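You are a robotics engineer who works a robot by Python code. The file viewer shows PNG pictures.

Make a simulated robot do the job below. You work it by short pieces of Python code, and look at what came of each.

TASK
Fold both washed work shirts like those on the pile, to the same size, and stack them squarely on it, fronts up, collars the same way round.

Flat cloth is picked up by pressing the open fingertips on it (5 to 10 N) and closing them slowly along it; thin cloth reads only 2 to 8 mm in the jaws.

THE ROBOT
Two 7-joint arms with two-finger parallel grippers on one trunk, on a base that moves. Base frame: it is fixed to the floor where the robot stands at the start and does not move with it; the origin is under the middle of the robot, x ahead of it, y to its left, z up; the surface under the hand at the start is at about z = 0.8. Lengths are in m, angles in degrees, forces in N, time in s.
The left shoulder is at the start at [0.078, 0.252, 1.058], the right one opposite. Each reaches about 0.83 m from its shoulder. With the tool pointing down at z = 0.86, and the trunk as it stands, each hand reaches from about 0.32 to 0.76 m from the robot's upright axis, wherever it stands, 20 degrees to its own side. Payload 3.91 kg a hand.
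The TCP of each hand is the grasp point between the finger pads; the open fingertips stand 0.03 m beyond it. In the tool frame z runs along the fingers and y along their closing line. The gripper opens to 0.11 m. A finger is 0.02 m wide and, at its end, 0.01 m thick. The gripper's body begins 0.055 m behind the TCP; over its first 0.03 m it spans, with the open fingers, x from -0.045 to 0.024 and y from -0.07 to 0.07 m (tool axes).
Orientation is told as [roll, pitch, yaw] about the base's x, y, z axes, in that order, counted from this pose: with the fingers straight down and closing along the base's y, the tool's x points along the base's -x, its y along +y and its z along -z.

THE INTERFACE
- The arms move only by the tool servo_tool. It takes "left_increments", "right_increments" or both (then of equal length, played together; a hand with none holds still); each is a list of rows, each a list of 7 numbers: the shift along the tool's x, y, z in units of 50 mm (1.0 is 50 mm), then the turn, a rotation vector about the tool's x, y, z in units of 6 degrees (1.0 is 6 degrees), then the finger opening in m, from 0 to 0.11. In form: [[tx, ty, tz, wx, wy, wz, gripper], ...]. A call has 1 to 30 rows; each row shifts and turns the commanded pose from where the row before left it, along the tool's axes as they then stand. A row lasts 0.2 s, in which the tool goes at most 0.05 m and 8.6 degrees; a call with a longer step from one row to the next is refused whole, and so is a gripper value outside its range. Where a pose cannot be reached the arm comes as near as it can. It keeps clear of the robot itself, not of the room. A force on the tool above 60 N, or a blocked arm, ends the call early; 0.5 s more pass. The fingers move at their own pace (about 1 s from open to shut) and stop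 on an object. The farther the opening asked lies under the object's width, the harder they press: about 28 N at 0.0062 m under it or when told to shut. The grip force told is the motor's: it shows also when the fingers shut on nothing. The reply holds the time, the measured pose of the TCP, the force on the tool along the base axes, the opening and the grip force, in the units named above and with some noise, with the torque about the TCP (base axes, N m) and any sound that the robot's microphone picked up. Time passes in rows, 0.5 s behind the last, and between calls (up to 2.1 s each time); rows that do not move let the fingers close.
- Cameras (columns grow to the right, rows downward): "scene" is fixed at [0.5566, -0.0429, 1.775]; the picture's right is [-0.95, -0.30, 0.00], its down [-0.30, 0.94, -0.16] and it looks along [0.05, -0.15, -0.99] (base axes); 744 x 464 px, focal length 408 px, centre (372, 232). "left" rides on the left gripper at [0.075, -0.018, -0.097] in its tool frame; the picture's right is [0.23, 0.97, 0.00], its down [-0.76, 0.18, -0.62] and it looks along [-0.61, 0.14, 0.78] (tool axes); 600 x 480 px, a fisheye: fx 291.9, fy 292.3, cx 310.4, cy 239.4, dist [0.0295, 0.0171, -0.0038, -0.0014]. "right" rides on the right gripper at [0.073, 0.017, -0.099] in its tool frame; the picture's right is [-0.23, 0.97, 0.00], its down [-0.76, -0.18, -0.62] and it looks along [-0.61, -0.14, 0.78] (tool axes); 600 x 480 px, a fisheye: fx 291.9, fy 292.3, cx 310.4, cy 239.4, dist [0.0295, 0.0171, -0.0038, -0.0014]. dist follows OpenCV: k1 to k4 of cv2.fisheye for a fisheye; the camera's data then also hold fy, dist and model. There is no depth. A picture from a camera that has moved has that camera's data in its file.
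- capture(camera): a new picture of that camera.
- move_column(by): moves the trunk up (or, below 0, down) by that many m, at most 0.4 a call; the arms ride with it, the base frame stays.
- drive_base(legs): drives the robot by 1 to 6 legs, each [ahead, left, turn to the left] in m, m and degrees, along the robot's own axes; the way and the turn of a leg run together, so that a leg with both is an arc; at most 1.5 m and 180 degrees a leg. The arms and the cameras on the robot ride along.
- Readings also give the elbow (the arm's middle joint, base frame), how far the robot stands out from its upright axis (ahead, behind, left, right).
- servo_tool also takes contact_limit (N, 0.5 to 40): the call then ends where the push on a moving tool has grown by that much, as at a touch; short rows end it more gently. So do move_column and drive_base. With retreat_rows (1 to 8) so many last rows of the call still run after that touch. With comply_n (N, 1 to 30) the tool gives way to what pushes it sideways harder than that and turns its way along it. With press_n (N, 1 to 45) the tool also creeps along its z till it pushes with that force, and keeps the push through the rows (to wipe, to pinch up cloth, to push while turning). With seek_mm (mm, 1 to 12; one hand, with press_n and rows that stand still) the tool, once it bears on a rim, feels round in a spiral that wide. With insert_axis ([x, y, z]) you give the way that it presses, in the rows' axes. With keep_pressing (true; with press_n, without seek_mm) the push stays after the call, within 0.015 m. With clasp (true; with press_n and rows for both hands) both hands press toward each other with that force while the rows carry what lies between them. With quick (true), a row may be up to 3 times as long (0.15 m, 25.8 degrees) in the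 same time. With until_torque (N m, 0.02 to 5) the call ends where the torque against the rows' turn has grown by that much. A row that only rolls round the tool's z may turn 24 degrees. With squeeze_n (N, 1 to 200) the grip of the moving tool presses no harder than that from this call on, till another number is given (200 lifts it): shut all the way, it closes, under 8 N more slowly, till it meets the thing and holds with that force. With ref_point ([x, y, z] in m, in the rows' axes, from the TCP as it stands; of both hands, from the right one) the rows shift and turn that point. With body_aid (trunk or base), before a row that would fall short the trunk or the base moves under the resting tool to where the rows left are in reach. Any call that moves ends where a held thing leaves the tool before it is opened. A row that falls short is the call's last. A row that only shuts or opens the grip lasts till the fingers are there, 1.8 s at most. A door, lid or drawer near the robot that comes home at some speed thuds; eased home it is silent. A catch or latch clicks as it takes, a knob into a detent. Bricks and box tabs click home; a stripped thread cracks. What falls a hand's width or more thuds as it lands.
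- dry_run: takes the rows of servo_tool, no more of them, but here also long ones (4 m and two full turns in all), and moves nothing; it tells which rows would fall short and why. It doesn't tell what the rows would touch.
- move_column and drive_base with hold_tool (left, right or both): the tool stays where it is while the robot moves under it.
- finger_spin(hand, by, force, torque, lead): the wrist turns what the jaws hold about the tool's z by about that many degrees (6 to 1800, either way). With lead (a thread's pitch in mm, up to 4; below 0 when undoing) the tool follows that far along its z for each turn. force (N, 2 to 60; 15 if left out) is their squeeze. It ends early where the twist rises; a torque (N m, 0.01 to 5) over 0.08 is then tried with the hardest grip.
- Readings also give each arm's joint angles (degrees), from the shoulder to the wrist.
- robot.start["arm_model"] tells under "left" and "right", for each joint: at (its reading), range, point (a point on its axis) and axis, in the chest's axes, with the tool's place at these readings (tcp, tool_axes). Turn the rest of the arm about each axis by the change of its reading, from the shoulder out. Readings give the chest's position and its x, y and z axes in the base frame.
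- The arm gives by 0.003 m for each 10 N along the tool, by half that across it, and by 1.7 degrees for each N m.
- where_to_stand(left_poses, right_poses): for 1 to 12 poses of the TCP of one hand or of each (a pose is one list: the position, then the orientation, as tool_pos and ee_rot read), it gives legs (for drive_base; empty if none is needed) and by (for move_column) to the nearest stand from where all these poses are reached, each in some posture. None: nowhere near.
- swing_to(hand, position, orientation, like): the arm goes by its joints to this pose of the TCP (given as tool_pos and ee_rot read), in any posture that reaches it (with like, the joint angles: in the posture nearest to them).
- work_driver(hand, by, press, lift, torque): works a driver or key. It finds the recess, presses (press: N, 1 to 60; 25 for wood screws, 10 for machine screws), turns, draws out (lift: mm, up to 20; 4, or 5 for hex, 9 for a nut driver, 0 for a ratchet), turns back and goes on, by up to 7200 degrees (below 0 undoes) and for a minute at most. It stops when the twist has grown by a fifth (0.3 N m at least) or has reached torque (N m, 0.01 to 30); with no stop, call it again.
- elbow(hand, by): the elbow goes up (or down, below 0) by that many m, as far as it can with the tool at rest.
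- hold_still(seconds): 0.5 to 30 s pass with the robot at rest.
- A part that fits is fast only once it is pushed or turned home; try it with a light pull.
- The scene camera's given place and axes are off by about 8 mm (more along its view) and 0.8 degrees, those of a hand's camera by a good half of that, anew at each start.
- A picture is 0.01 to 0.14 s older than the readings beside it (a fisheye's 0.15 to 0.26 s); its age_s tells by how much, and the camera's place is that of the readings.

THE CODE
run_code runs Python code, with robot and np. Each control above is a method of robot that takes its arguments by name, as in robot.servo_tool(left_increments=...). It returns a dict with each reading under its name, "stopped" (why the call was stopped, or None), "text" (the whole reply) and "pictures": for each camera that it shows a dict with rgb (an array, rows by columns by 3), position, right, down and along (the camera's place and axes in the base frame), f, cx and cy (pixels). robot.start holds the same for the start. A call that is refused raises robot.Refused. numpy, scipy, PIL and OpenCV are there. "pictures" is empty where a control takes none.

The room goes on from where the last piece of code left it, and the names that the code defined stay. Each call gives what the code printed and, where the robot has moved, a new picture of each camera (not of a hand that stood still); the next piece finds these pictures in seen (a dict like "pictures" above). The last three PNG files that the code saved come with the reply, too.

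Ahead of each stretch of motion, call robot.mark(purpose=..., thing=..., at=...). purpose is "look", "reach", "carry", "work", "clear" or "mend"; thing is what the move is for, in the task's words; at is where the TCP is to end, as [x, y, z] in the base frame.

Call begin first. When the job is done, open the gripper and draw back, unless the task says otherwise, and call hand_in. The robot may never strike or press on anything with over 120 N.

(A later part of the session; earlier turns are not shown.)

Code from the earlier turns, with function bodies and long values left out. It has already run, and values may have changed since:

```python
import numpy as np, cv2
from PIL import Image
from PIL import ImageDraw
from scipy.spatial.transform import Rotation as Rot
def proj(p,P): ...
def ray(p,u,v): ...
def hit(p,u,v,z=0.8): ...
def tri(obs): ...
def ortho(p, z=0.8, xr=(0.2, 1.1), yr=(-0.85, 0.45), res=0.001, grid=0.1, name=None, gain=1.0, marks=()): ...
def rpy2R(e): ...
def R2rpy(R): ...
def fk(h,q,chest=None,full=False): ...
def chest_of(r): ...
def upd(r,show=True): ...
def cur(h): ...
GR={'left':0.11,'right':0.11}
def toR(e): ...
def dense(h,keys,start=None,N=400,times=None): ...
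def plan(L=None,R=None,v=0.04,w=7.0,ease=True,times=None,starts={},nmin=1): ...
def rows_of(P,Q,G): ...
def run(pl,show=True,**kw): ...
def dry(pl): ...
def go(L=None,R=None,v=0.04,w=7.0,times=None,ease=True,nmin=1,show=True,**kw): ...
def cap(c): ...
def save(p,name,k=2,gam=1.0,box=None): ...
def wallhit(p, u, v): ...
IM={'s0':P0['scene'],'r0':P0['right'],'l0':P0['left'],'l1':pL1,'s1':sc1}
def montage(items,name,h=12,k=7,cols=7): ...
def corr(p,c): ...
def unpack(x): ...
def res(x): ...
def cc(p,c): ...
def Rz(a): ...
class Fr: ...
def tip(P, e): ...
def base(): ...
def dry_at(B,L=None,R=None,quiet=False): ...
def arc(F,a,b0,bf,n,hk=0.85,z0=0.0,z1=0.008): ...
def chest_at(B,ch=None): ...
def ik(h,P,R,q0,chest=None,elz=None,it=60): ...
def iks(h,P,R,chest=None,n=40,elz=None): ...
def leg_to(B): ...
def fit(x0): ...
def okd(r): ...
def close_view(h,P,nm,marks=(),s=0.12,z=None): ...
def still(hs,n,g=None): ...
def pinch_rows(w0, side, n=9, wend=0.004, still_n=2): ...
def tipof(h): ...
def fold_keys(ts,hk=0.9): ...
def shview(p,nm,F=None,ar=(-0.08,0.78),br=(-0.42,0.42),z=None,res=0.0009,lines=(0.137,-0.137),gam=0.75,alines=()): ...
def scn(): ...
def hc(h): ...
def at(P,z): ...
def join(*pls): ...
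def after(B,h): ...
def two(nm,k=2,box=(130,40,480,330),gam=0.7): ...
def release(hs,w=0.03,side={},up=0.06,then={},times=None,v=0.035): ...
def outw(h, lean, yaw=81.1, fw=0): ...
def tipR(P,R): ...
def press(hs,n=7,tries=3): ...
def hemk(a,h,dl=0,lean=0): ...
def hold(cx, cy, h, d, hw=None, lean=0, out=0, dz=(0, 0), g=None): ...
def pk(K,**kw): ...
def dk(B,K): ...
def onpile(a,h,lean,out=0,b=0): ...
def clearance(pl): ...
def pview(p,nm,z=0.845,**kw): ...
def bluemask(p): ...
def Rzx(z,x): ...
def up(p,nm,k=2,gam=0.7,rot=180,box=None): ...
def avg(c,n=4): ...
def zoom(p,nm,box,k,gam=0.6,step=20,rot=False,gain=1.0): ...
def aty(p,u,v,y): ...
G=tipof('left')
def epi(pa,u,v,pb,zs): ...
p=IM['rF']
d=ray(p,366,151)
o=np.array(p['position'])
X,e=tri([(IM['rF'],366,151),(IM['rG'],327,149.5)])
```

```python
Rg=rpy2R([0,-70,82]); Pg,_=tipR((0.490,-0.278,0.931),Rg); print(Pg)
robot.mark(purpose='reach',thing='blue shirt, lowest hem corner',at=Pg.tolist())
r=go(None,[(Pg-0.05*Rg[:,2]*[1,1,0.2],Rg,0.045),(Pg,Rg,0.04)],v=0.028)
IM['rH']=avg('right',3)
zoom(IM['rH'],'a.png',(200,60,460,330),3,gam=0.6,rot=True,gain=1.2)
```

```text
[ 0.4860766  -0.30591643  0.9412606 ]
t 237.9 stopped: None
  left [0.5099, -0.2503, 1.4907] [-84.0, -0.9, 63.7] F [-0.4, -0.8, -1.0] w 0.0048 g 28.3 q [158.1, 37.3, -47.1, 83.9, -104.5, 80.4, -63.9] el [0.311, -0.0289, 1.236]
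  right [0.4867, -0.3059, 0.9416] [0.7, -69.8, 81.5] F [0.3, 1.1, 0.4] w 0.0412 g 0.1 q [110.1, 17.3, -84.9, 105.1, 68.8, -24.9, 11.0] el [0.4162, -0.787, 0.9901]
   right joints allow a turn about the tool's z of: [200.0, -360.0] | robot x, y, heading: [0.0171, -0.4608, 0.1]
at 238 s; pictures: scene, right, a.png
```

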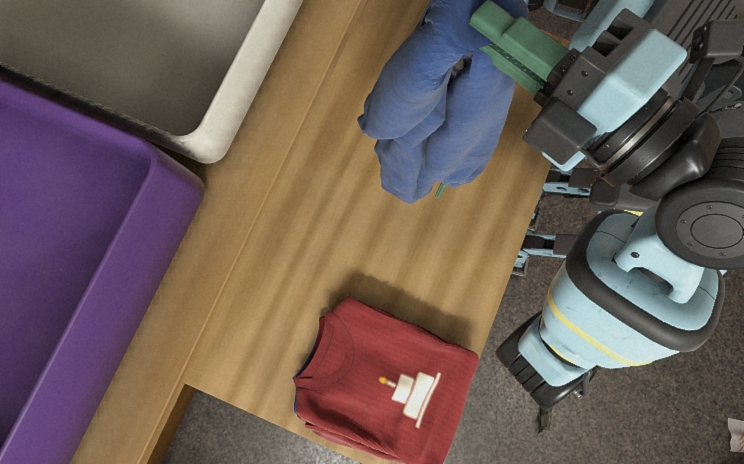

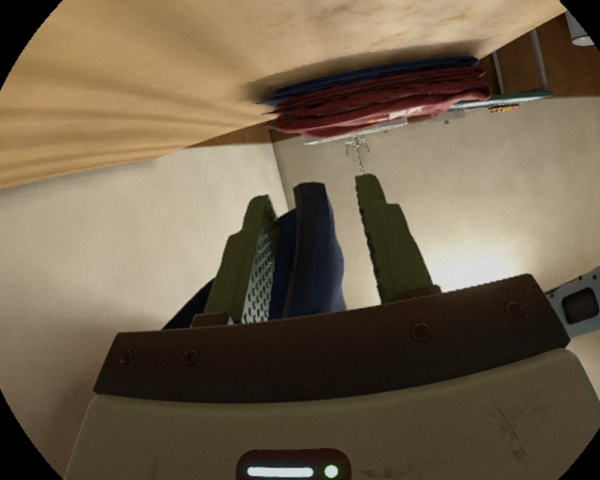

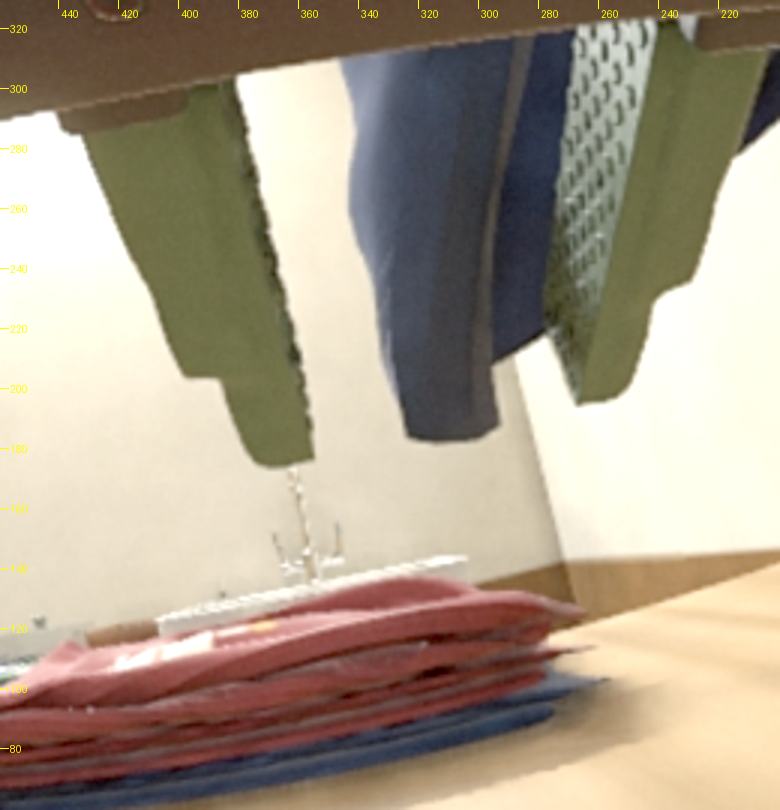

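```python
for a,b,c in [((366,151),(327,149.5),(309,183)),((371,152),(335,150.5),(324,183.5)),((359,152),(318,153),(293,187.5))]:
    X,e=tri([(IM['rF'],*a),(IM['rG'],*b),(IM['rH'],*c)]); p,R=cur('right'); print(X.round(4),e,'tool',(R.T@(X-p)).round(4))
    X,e=tri([(IM['rG'],*b),(IM['rH'],*c)]); print(X.round(4),e,'tool',(R.T@(X-p)).round(4))
```

```text
[ 0.4867 -0.2987  0.9179] [array([0.8, 0.3]), array([0.6, 0.1]), array([-3.4, -1.1])] tool [0.0198 0.0009 0.0149]
[ 0.4864 -0.298   0.9182] [array([1.2, 0.4]), array([-2.2, -0.7])] tool [0.0193 0.0013 0.0154]
[ 0.481  -0.2954  0.9199] [array([1. , 0.2]), array([0.3, 0.1]), array([-3.5, -0.7])] tool [0.0171 0.007  0.0165]
[ 0.4803 -0.2957  0.9201] [array([1.1, 0.2]), array([-2. , -0.4])] tool [0.017  0.0076 0.0161]
[ 0.4948 -0.2989  0.9184] [array([1.5, 1. ]), array([ 0.3, -0.9]), array([-4.6, -1. ])] tool [ 0.019  -0.0072  0.0156]
[ 0.4961 -0.2911  0.9196] [array([1. , 0.5]), array([-1.8, -0.9])] tool [ 0.0151 -0.0073  0.0226]
at 238 s; pictures: none, as the robot has not moved
```

```python
robot.mark(purpose='reach',thing='blue shirt, lowest hem corner',at=(Pg+0.007*Rg[:,2]).tolist())
r=upd(robot.servo_tool(right_increments=[[0,0,0.08,0,0,0,0.032],[0,0,0.06,0,0,0,0.022],[0,0,0,0,0,0,0.0],[0,0,0,0,0,0,0.0]])); GR['right']=0
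```

```text
t 239.6 stopped: None
  left [0.5099, -0.2502, 1.4904] [-84.0, -0.8, 63.7] F [-0.4, -0.8, -1.0] w 0.0048 g 28.2 q [158.1, 37.3, -47.1, 83.9, -104.5, 80.4, -63.9] el [0.311, -0.0289, 1.236]
  right [0.4881, -0.2998, 0.9392] [0.8, -69.8, 81.4] F [0.5, 1.2, 0.4] w 0.0027 g 28.0 q [109.9, 16.2, -85.1, 103.8, 68.8, -24.7, 10.7] el [0.4169, -0.7809, 0.9889]
   right joints allow a turn about the tool's z of: [200.0, -360.0] | robot x, y, heading: [0.0171, -0.4608, 0.1]
at 240 s; pictures: scene, right
```

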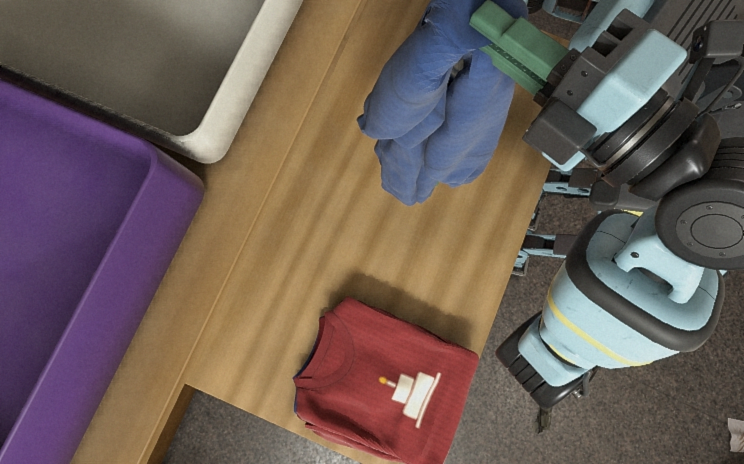

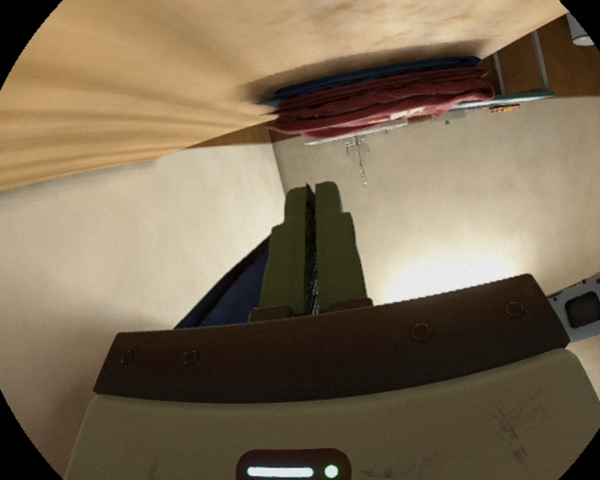

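```python
print(list(IM.keys()))
TF=Fr(0.176,-0.829,-5.4)
Q=np.array([0.4,-1.3,0.0])
rows=[]
for k,p in IM.items():
    if isinstance(p,dict) and p.get('model')=='fisheye':
        uv=proj(p,Q); print(k,np.round(p['position'],2),np.round(p['along'],2),uv.round())
```

```text
['s0', 'r0', 'l0', 'l1', 's1', 'l2', 'r2', 's2', 'r3', 'l4', 'r4', 'l5', 'r5', 'l6', 'l7', 'rA', 'rB', 'rC', 'rD', 'sD', 'sE', 'rE', 'lE', 'rF', 'sF', 'rG', 'rH']
r0 [ 0.3  -0.35  1.19] [ 0.62 -0.14 -0.78] [116. 129.]
l0 [ 0.36 -0.02  1.18] [ 0.6   0.15 -0.78] [34. 36.]
l1 [0.43 0.03 1.14] [ 0.98 -0.2   0.05] [-10000.   -124.]
l2 [ 0.33 -0.13  1.14] [0.94 0.35 0.05] [-10000.   -192.]
r2 [ 0.42 -0.52  1.19] [ 0.59  0.21 -0.78] [122.  -7.]
r3 [ 0.62 -0.25  1.05] [ 0.9   0.21 -0.37] [-10000.    -95.]
l4 [ 0.59 -0.73  0.9 ] [ 0.79 -0.49 -0.38] [137. -61.]
r4 [ 0.2  -0.6   0.95] [ 0.58 -0.23 -0.78] [163. 178.]
l5 [ 0.58 -0.72  0.87] [ 0.79 -0.49 -0.37] [135. -58.]
r5 [ 0.2  -0.59  0.93] [ 0.58 -0.23 -0.78] [157. 179.]
l6 [0.45 0.33 1.11] [ 0.87  0.29 -0.4 ] [-10000.   -117.]
l7 [0.55 0.06 1.11] [ 0.85  0.34 -0.4 ] [-10000.   -167.]
rA [ 0.45 -0.84  1.13] [0.23 0.97 0.09] [-10000.   -172.]
rB [ 0.38 -0.63  1.  ] [0.48 0.83 0.27] [-10000.    293.]
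rC [ 0.63 -0.64  1.04] [-0.39  0.89  0.23] [-10000.     16.]
rD [ 0.46 -0.71  1.23] [0.31 0.9  0.3 ] [-10000.    266.]
rE [ 0.46 -0.71  1.23] [0.31 0.9  0.3 ] [-10000.    266.]
lE [ 0.4  -0.27  1.51] [ 0.95  0.21 -0.21] [-10000.     16.]
rF [ 0.45 -0.66  0.96] [0.34 0.93 0.13] [-10000.    160.]
rG [ 0.44 -0.54  0.92] [0.28 0.92 0.27] [-10000.   1050.]
rH [ 0.45 -0.42  0.9 ] [0.27 0.92 0.29] [-10000.   1669.]
at 240 s; pictures: none, as the robot has not moved
```

```python
M=Image.new('RGB',(1800,960))
for i,k in enumerate(['r4','l4','r0','r2','l0','l5']):
    I=Image.fromarray(IM[k]['rgb']).point(lambda v:int(255*(v/255)**0.7)); D=ImageDraw.Draw(I)
    for x in np.arange(-0.6,1.01,0.2):
        for y in np.arange(-1.8,-0.79,0.2):
            u,v=proj(IM[k],[x,y,0])
            if 0<u<600 and 0<v<480: D.ellipse([u-1.5,v-1.5,u+1.5,v+1.5],fill=(255,255,0))
    D.text((5,5),k,fill=(255,0,0))
    M.paste(I,((i%3)*600,(i//3)*480))
M.save('a.png')
```

```text
at 240 s; pictures: a.png
```

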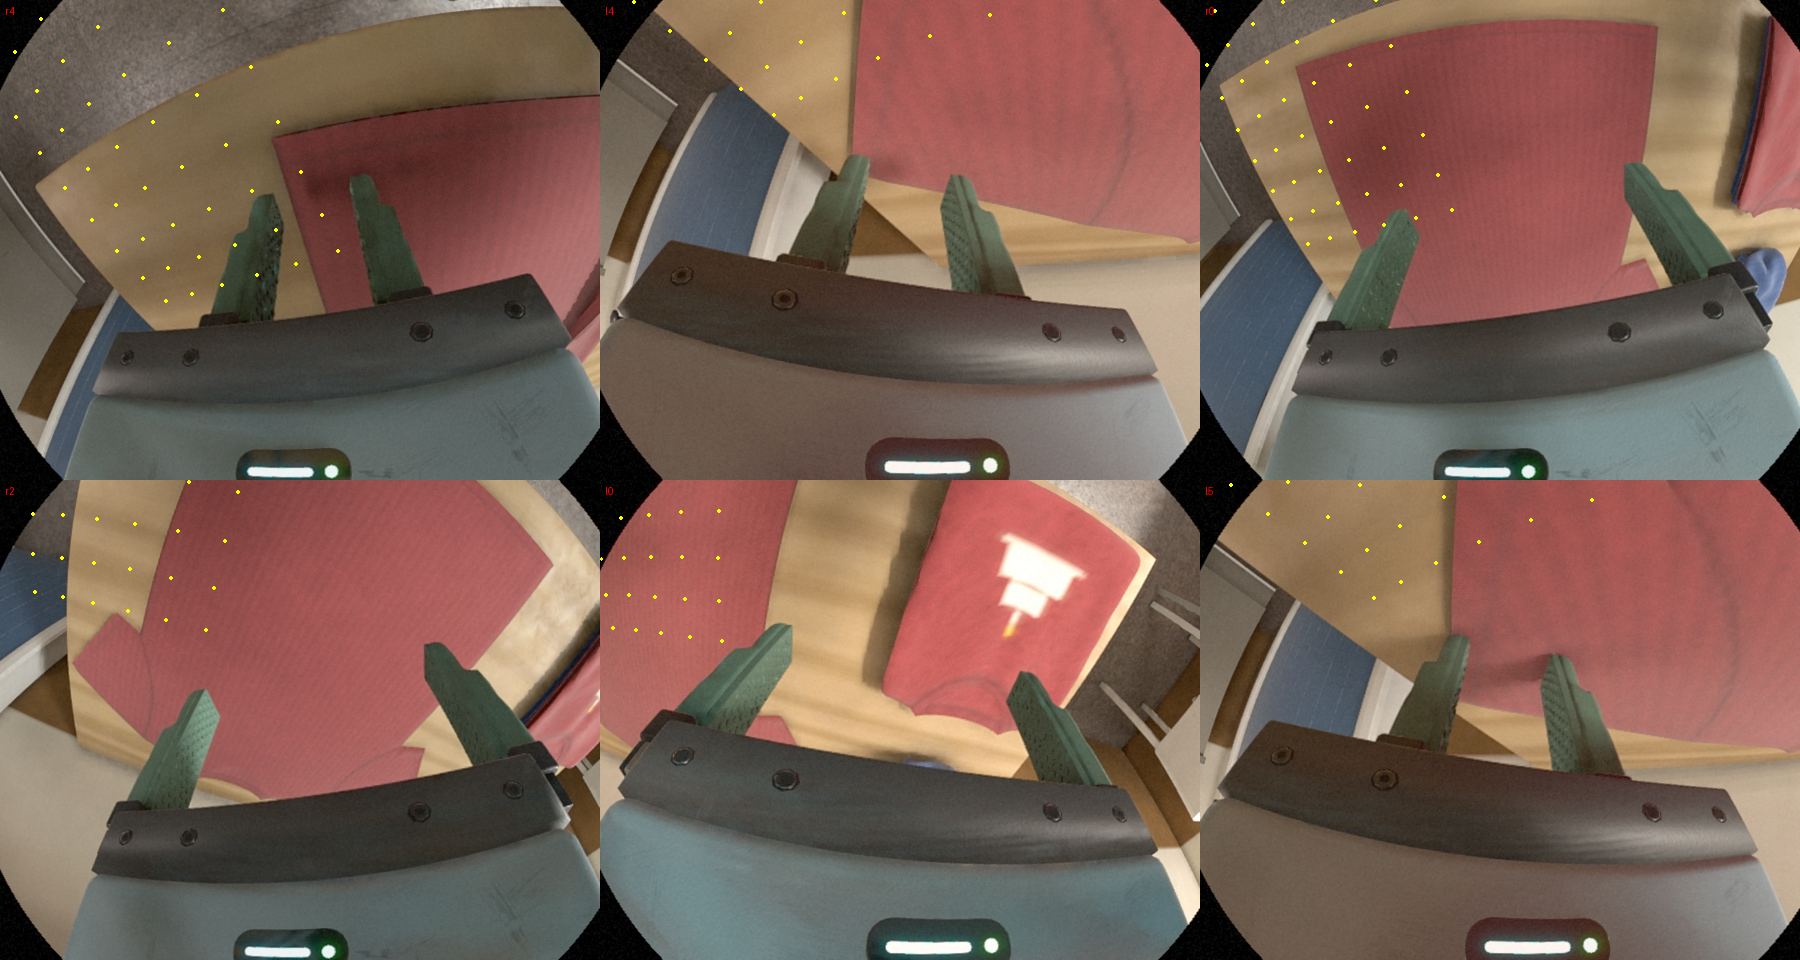

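```python
KL=[((0.52,-0.18,1.33),[-80,0,60],0),((0.52,-0.17,1.22),[-75,0,50],0),((0.52,-0.21,1.13),[-70,0,40],0)]
KR=[((0.49,-0.56,1.08),[0,-72,75],0),((0.505,-0.61,1.33),[0,-80,62],0),((0.525,-0.47,1.56),[0,-88,50],0)]
pl=plan(KL,KR,v=0.045,times=[1,2,3]); dry(pl); print(clearance(pl))
def tips(pl,h): return pl[h][0]+0.02*pl[h][1][:,:,2]
print(np.linalg.norm(tips(pl,'left')-tips(pl,'right'),axis=1).round(2))
```

```text
20 rows: every row is in reach
0.072
[0.56 0.55 0.52 0.5  0.48 0.47 0.46 0.44 0.42 0.41 0.4  0.4  0.41 0.42
 0.44 0.45 0.45 0.46 0.47 0.49 0.49]
at 241 s; pictures: scene
```

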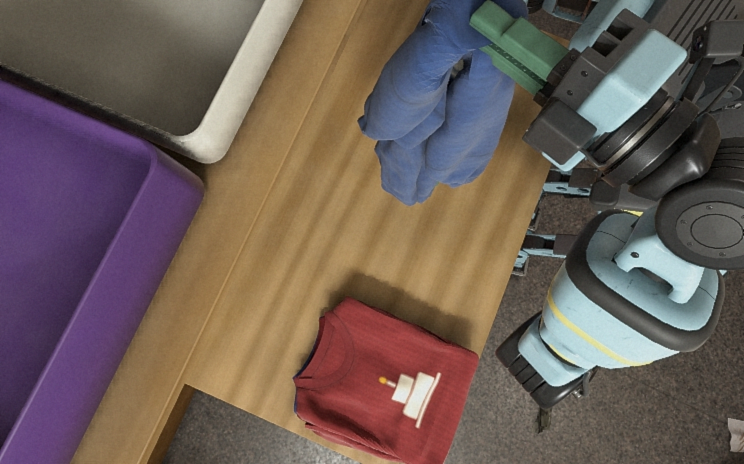

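```python
robot.mark(purpose='work',thing='blue shirt, hang it from its hem corner',at=[0.525,-0.47,1.56])
r=run(pl)
```

```text
t 245.6 stopped: None
  left [0.5207, -0.2094, 1.1308] [-70.2, -0.1, 40.2] F [-0.2, -0.8, 0.1] w 0.0048 g 27.7 q [103.1, 75.3, -41.1, 121.5, -74.4, 47.9, -93.1] el [0.2019, 0.104, 1.0451]
  right [0.5222, -0.4713, 1.5587] [-7.6, -88.2, 57.4] F [-0.8, 1.3, -0.6] w 0.0027 g 27.9 q [164.4, 9.4, -47.6, 53.4, 84.8, -63.8, 12.7] el [0.33, -0.749, 1.295]
   left joints allow a turn about the tool's z of: [80.0, -270.0] | right joints allow a turn about the tool's z of: [160.0, -180.0] | robot x, y, heading: [0.0171, -0.4608, 0.1]
at 246 s; pictures: scene, right, left
```

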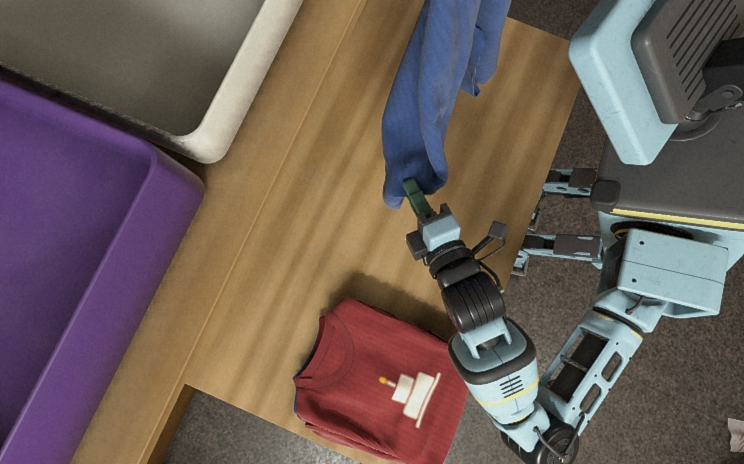

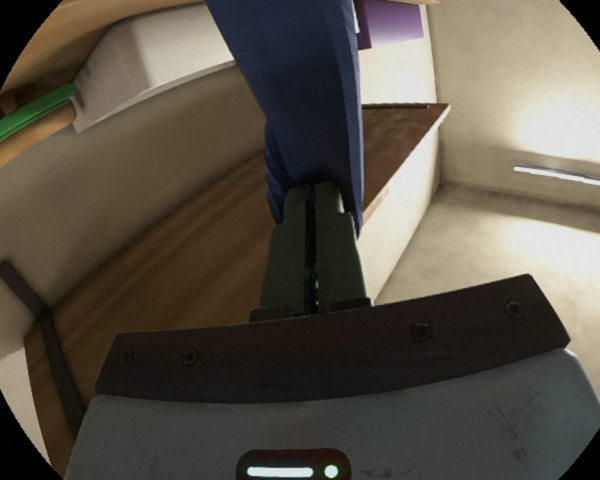

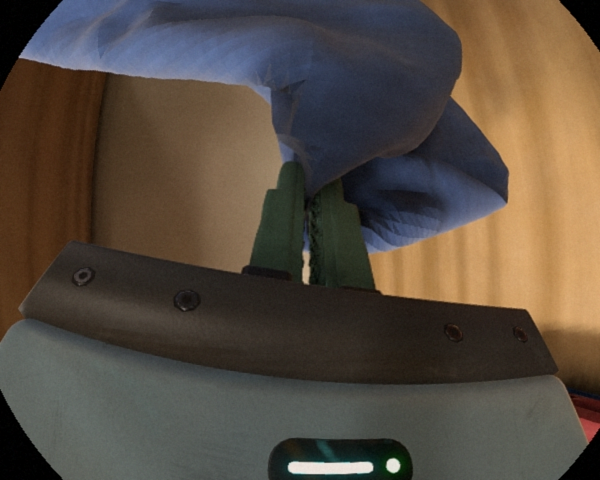

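```python
p,R=cur('left')
K=[(p-0.005*R[:,2],R,0.04),(p-0.05*R[:,2]+[0,0,0.01],R,0.05),((0.48,-0.13,1.17),[0,80,105],0.05)]
pl=plan(K,None,v=0.04,times=[1,1.5,4],nmin=12); dry(pl)
robot.mark(purpose='clear',thing='blue shirt, let go of its back',at=[0.48,-0.13,1.17])
upd(robot.servo_tool(left_increments=[[0,0,0,0,0,0,0.035]]),show=False); GR['left']=0.035
pl=plan(K[1:],None,v=0.04); r=run(pl)
IM['lI']=avg('left',6); IM['sI']=avg('scene',6)
save(IM['lI'],'a.png',2,0.65)
```

```text
15 rows: every row is in reach
t 251.8 stopped: None
  left [0.4793, -0.1302, 1.1698] [1.5, 79.9, 106.3] F [-0.1, -1.0, 0.2] w 0.0497 g 0.1 q [100.8, 81.4, -39.9, 101.9, -24.6, 66.0, -52.0] el [0.1691, 0.1141, 1.055]
  right [0.5221, -0.4713, 1.5587] [-7.5, -88.2, 57.3] F [-0.8, 1.4, -0.9] w 0.0027 g 27.5 q [164.2, 9.5, -47.6, 53.7, 84.7, -63.8, 12.9] el [0.3301, -0.7499, 1.2949]
   left joints allow a turn about the tool's z of: [150.0, -230.0] | robot x, y, heading: [0.0171, -0.4608, 0.1]
at 256 s; pictures: scene, left, a.png
```

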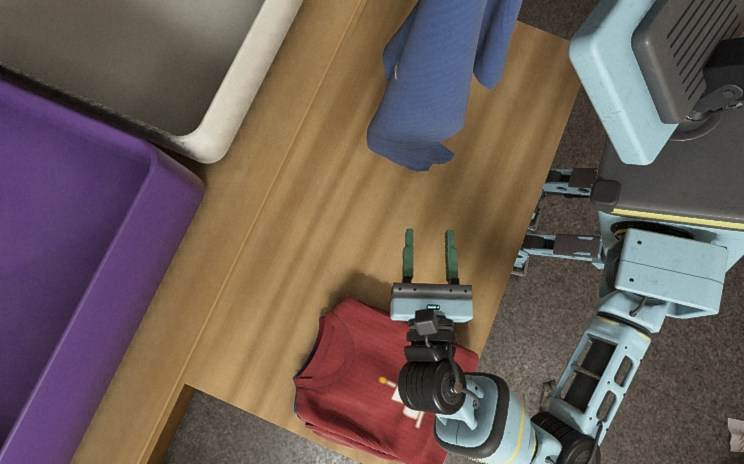

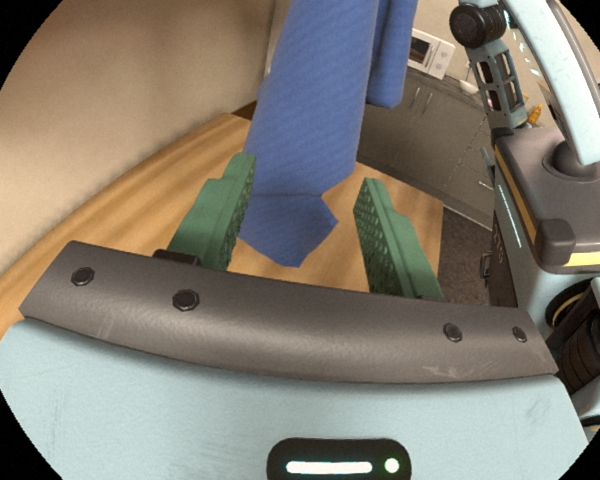

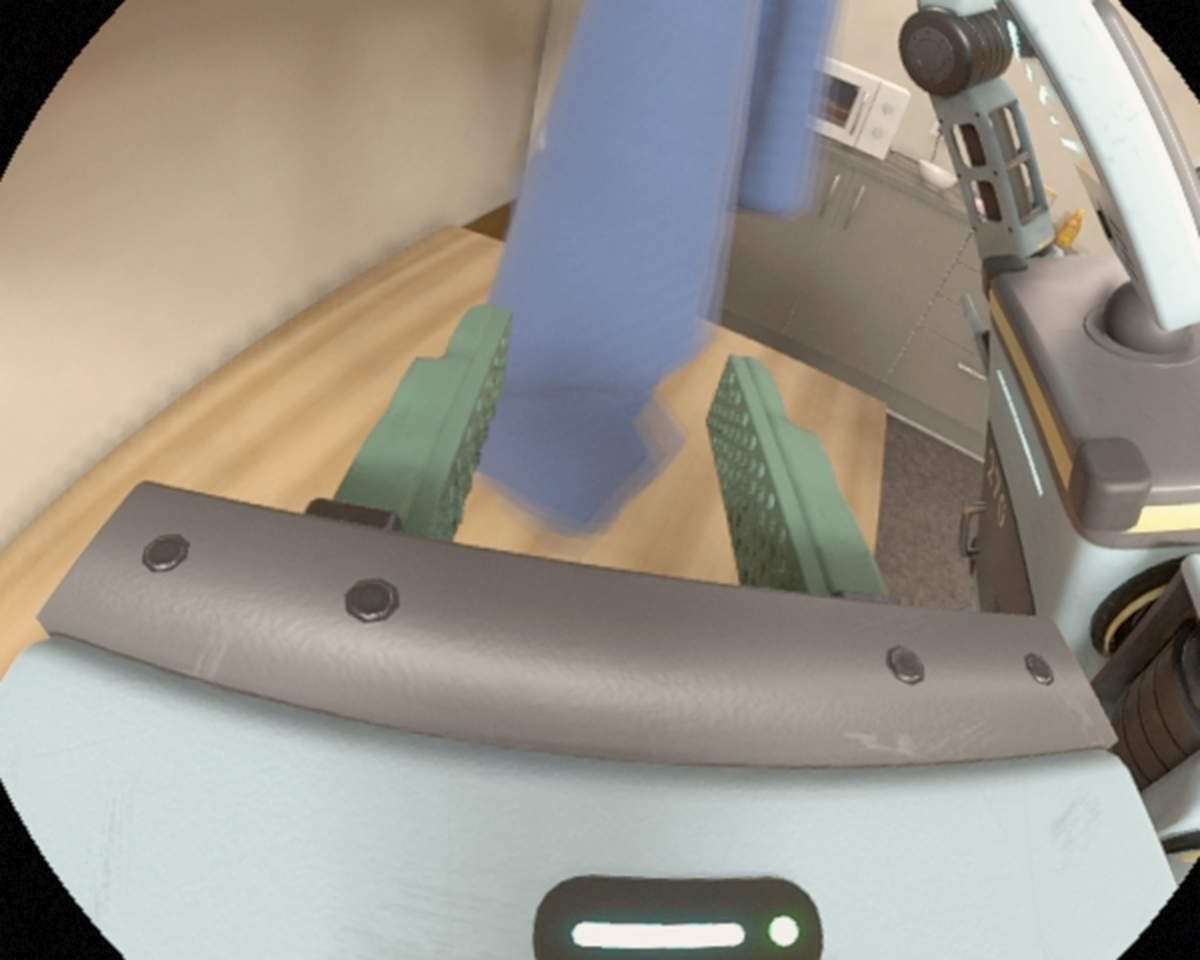

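```python
IM['lI']=avg('left',4); IM['sI']=avg('scene',4)
zoom(IM['lI'],'a.png',(200,0,460,280),4,gam=0.75)
zoom(IM['sI'],'b.png',(350,0,550,190),5,gam=0.85,gain=1.1)
```

```text
at 257 s; pictures: a.png, b.png
```

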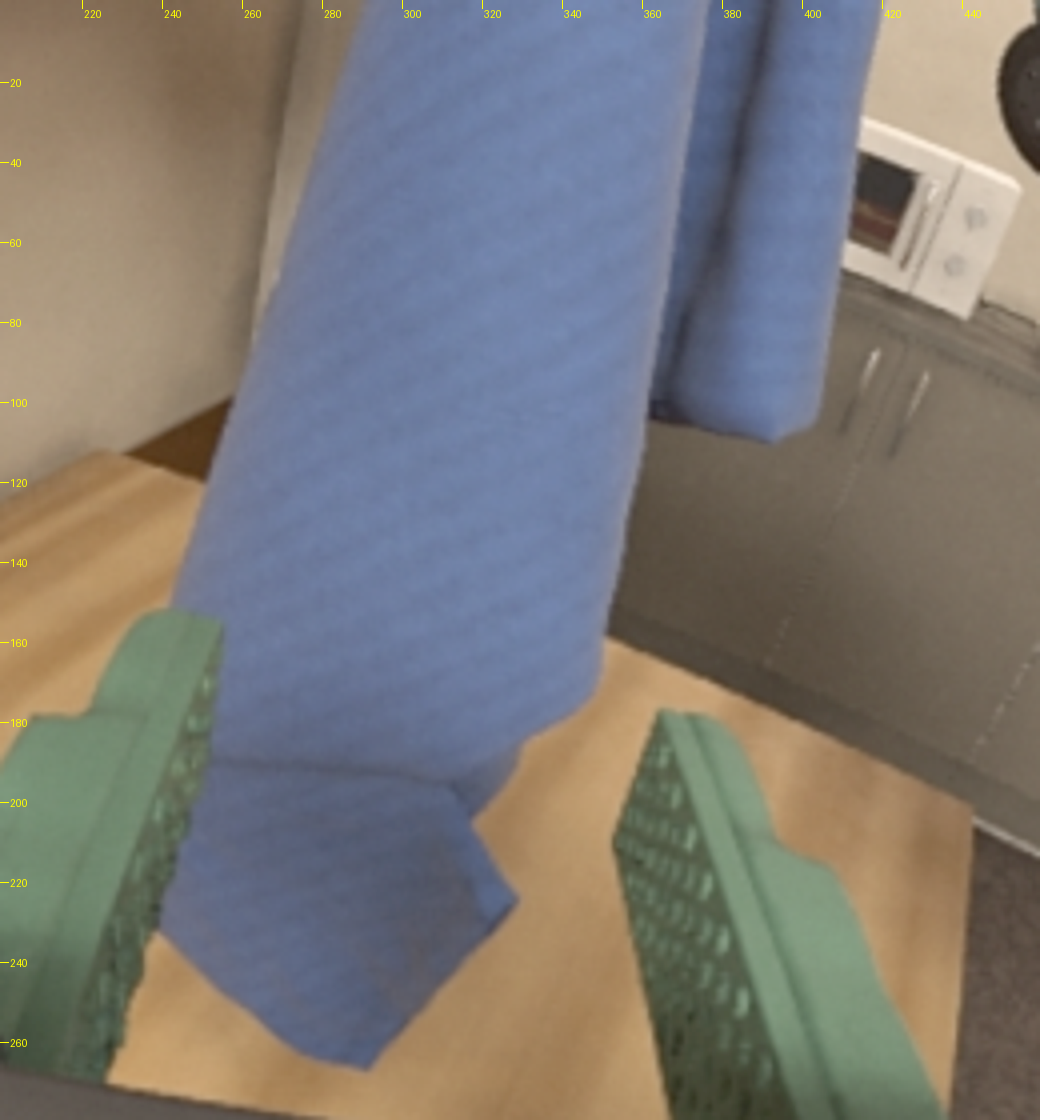

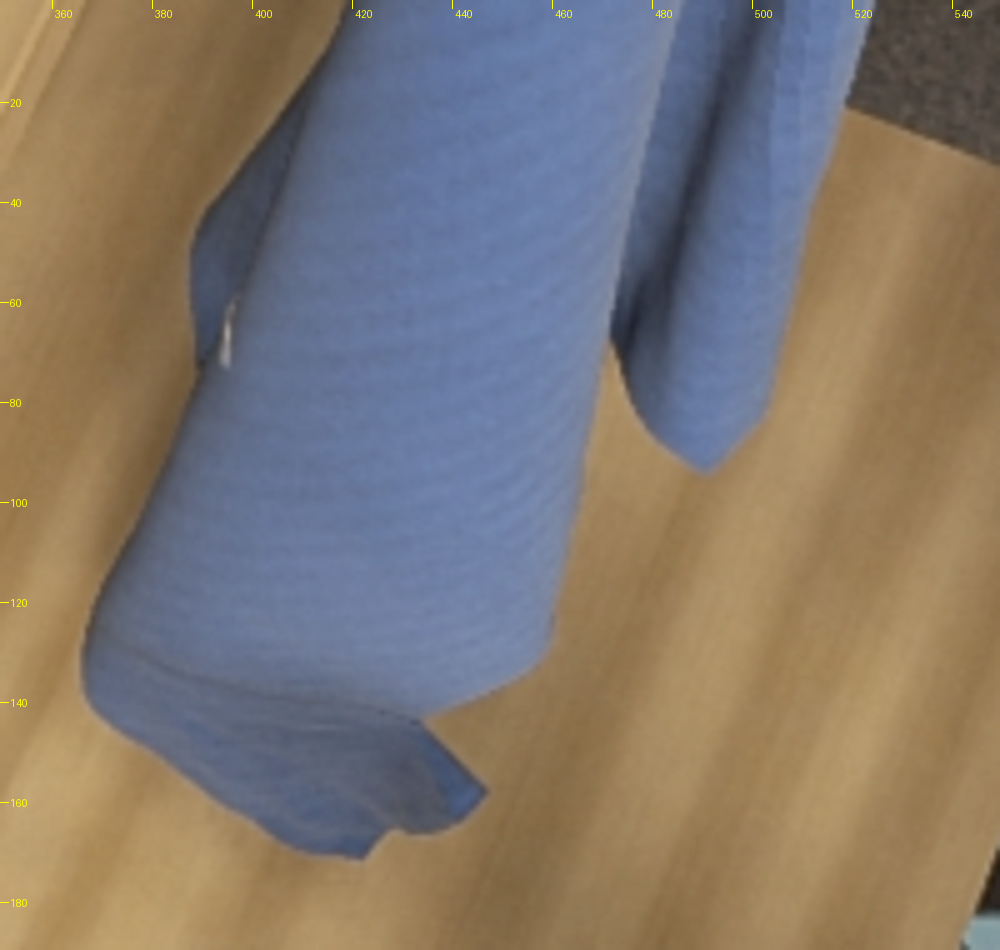

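```python
G=tipof('right'); print(G)
S=IM['sI'];L=IM['lI']
for nm,a,b in [('lobe tip',(491,94),(393,109.5)),('lobe r',(503,82),(404,104)),('sleeve tip',(422,171),(291,267)),('armpit',(433,143),(312,195)),('lower tip',(447,158),(329,224)),('seam turn',(459,131),(348,175)),('lobe l',(474,70),(366,103))]:
    X,e=tri([(S,*a),(L,*b)]); print(nm,X.round(3),np.round(e,1).tolist(),np.linalg.norm(X-G).round(3))
for i in range(4):
    p=cap('scene'); m=bluemask(p['rgb']) if True else None
    ys,xs=np.nonzero(m[:200,350:550]); print(xs.mean().round(1),ys.mean().round(1))
```

```text
[ 0.5414558  -0.44839847  1.54777067]
lobe tip [ 0.447 -0.426  1.128] [[0.5, 0.1], [-0.7, -0.2]] 0.43
lobe r [ 0.434 -0.451  1.134] [[0.5, 0.1], [-0.6, -0.2]] 0.428
sleeve tip [ 0.51  -0.366  0.813] [[0.2, -0.0], [-0.3, -0.0]] 0.74
armpit [ 0.511 -0.37   0.988] [[0.7, 0.0], [-0.9, -0.1]] 0.566
lower tip [ 0.472 -0.361  0.955] [[0.3, 0.0], [-0.4, -0.1]] 0.603
seam turn [ 0.472 -0.393  1.027] [[0.3, 0.0], [-0.3, -0.1]] 0.528
lobe l [ 0.484 -0.474  1.107] [[0.7, 0.1], [-0.9, -0.2]] 0.445
Traceback (most recent call last):
  File "code103", line 7, in <module>
    p=cap('scene'); m=bluemask(p['rgb']) if True else None
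                      ~~~~~~~~^^^^^^^^^^
  File "code72", line 8, in bluemask
    a=p['rgb'].astype(float); return ((a[...,2]>a[...,0]*1.18)&(a[...,2]>a[...,1]*1.08)&(a[...,2]>18))
      ~^^^^^^^
IndexError: only integers, slices (`:`), ellipsis (`...`), numpy.newaxis (`None`) and integer or boolean arrays are valid indices
at 257 s; pictures: none, as the robot has not moved
```

```python
p,R=cur('right')
R2=Rz(-5)@R@Rot.from_euler('z',90,degrees=True).as_matrix(); print(R2.round(2),R2rpy(R2))
pl=plan([((0.44,-0.17,1.18),[0,82,135],0.05)],[((0.52,-0.42,1.575),R2,0)],v=0.03,w=7); dry(pl); print(clearance(pl))
```

```text
[[-0.7   0.02  0.71]
 [ 0.71  0.02  0.7 ]
 [-0.    1.   -0.03]] [ 88.21538925  -0.23490916 -45.1963413 ]
15 rows: right hand would fall short: row 10, 11, 12, 13, 14 (row 10: the arm would meet the robot's body; short by 0.004 m and 6.0 degrees; the last pose is in reach with the trunk moved by 0.05 m; with body_aid the robot looks for a place from which the rows are in reach)
0.082
at 257 s; pictures: scene
```

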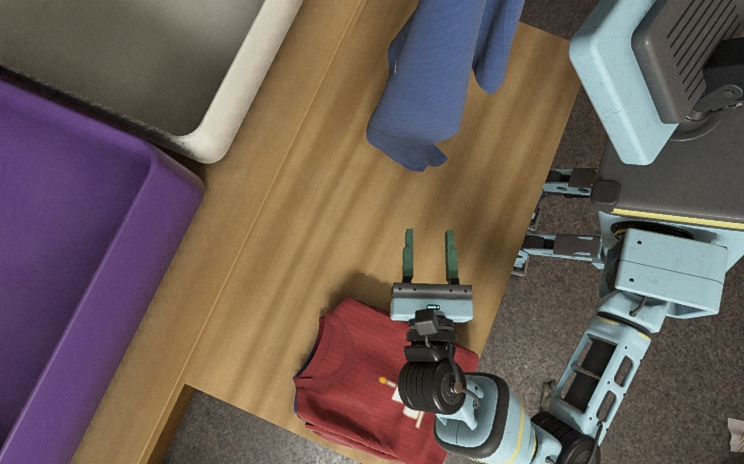

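```python
for P,dz,roll in [((0.54,-0.47,1.575),0,90),((0.545,-0.45,1.58),10,100),((0.54,-0.50,1.575),0,100),((0.55,-0.47,1.59),0,110)]:
    R2=Rz(dz)@R@Rot.from_euler('z',roll,degrees=True).as_matrix()
    pl=plan([((0.44,-0.19,1.18),[0,82,130],0.05)],[(P,R2,0)],v=0.03,w=7); print(P,dz,roll,clearance(pl)); dry(pl)
```

```text
(0.54, -0.47, 1.575) 0 90 0.064
15 rows: right hand would fall short: row 14 (row 14: the arm would meet the robot's body; short by 0.001 m and 3.0 degrees; the last pose is in reach with the trunk moved by 0.05 m; with body_aid the robot looks for a place from which the rows are in reach)
(0.545, -0.45, 1.58) 10 100 0.049
16 rows: right hand would fall short: row 6, 7, 8, 9, 10, 11, 12, 13, 14, 15 (row 6: the arm would meet the robot's body; short by 0.001 m and 3.0 degrees; the last pose is in reach with the trunk moved by 0.1 m; with body_aid the robot looks for a place from which the rows are in reach)
(0.54, -0.5, 1.575) 0 100 0.061
16 rows: every row is in reach
(0.55, -0.47, 1.59) 0 110 0.054
17 rows: right hand would fall short: row 9, 10, 11, 12, 13, 14, 15, 16 (row 9: the arm would meet the robot's body; short by 0.002 m and 6.0 degrees; the last pose is in reach with the trunk moved by 0.1 m; with body_aid the robot looks for a place from which the rows are in reach)
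at 257 s; pictures: scene
```

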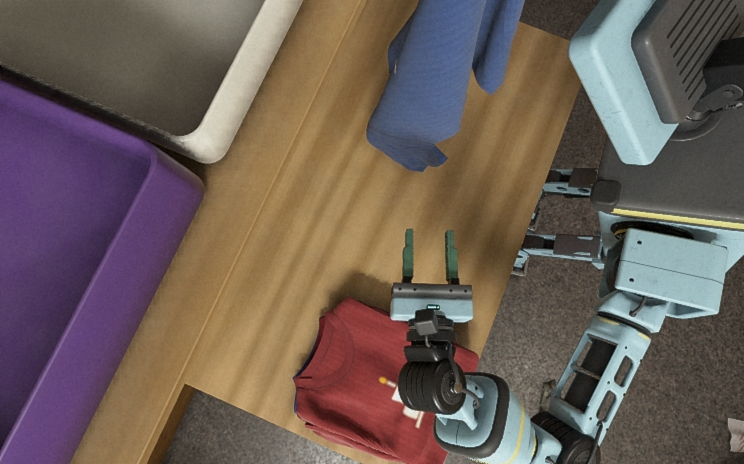

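```python
R2=R@Rot.from_euler('z',100,degrees=True).as_matrix()
pl=plan([((0.44,-0.22,1.19),[0,84,125],0.05)],[((0.533,-0.505,1.575),R2,0)],v=0.03,w=6.5); d=dry(pl)
if okd(d):
    robot.mark(purpose='reach',thing='blue shirt, second hem corner',at=[0.44,-0.22,1.19])
    r=run(pl)
```

```text
17 rows: every row is in reach
t 261.4 stopped: None
  left [0.44, -0.2198, 1.1906] [-0.5, 83.9, 124.5] F [-0.3, -0.7, 0.2] w 0.0497 g 0.1 q [102.6, 89.1, -36.9, 131.8, -52.5, 31.3, -13.0] el [0.1259, 0.1199, 1.0739]
  right [0.5336, -0.5054, 1.5754] [88.3, 9.8, -40.3] F [-0.6, 1.1, -0.5] w 0.0027 g 28.0 q [165.3, 8.8, -42.6, 45.6, 85.1, -67.1, 104.9] el [0.324, -0.747, 1.301]
   left joints allow a turn about the tool's z of: [160.0, -180.0] | right joints allow a turn about the tool's z of: [60.0, -270.0] | robot x, y, heading: [0.0171, -0.4608, 0.1]
at 262 s; pictures: scene, right, left
```

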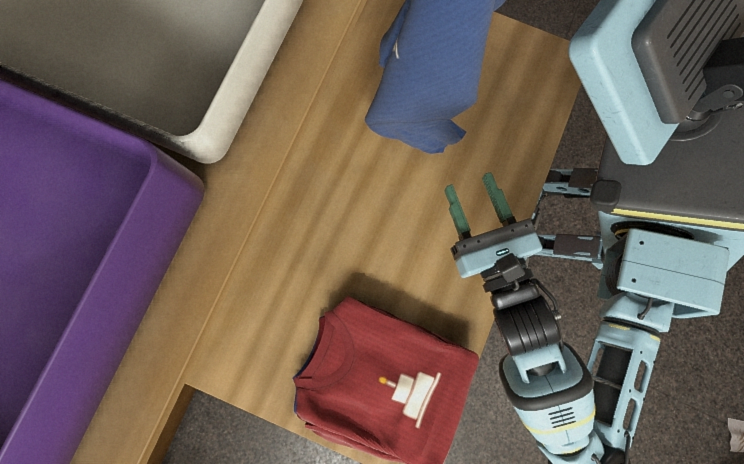

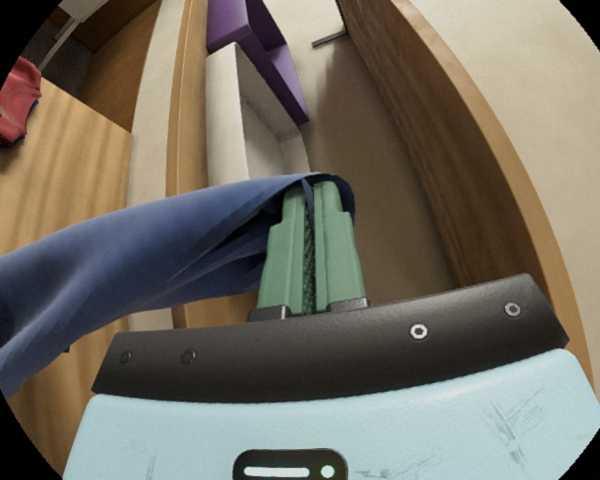

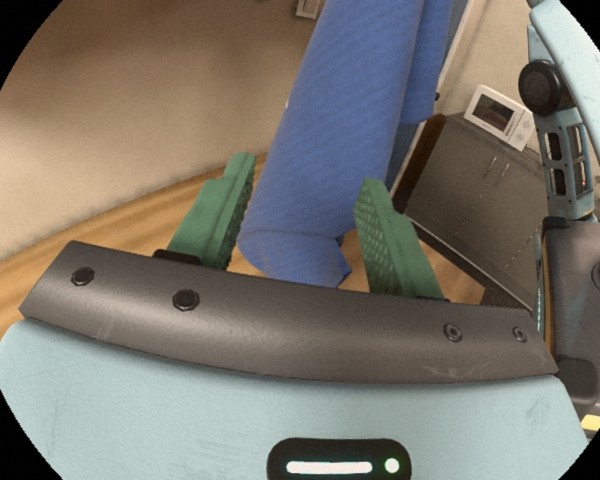

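```python
IM['lJ']=avg('left',3); IM['sJ']=avg('scene',3); IM['rJ']=avg('right',3)
zoom(IM['lJ'],'a.png',(220,0,480,300),3.6,gam=0.75)
zoom(IM['rJ'],'b.png',(0,140,380,430),3.2,gam=0.7)
zoom(IM['sJ'],'c.png',(350,0,550,190),4,gam=0.85,gain=1.1)
```

```text
at 263 s; pictures: a.png, b.png, c.png
```

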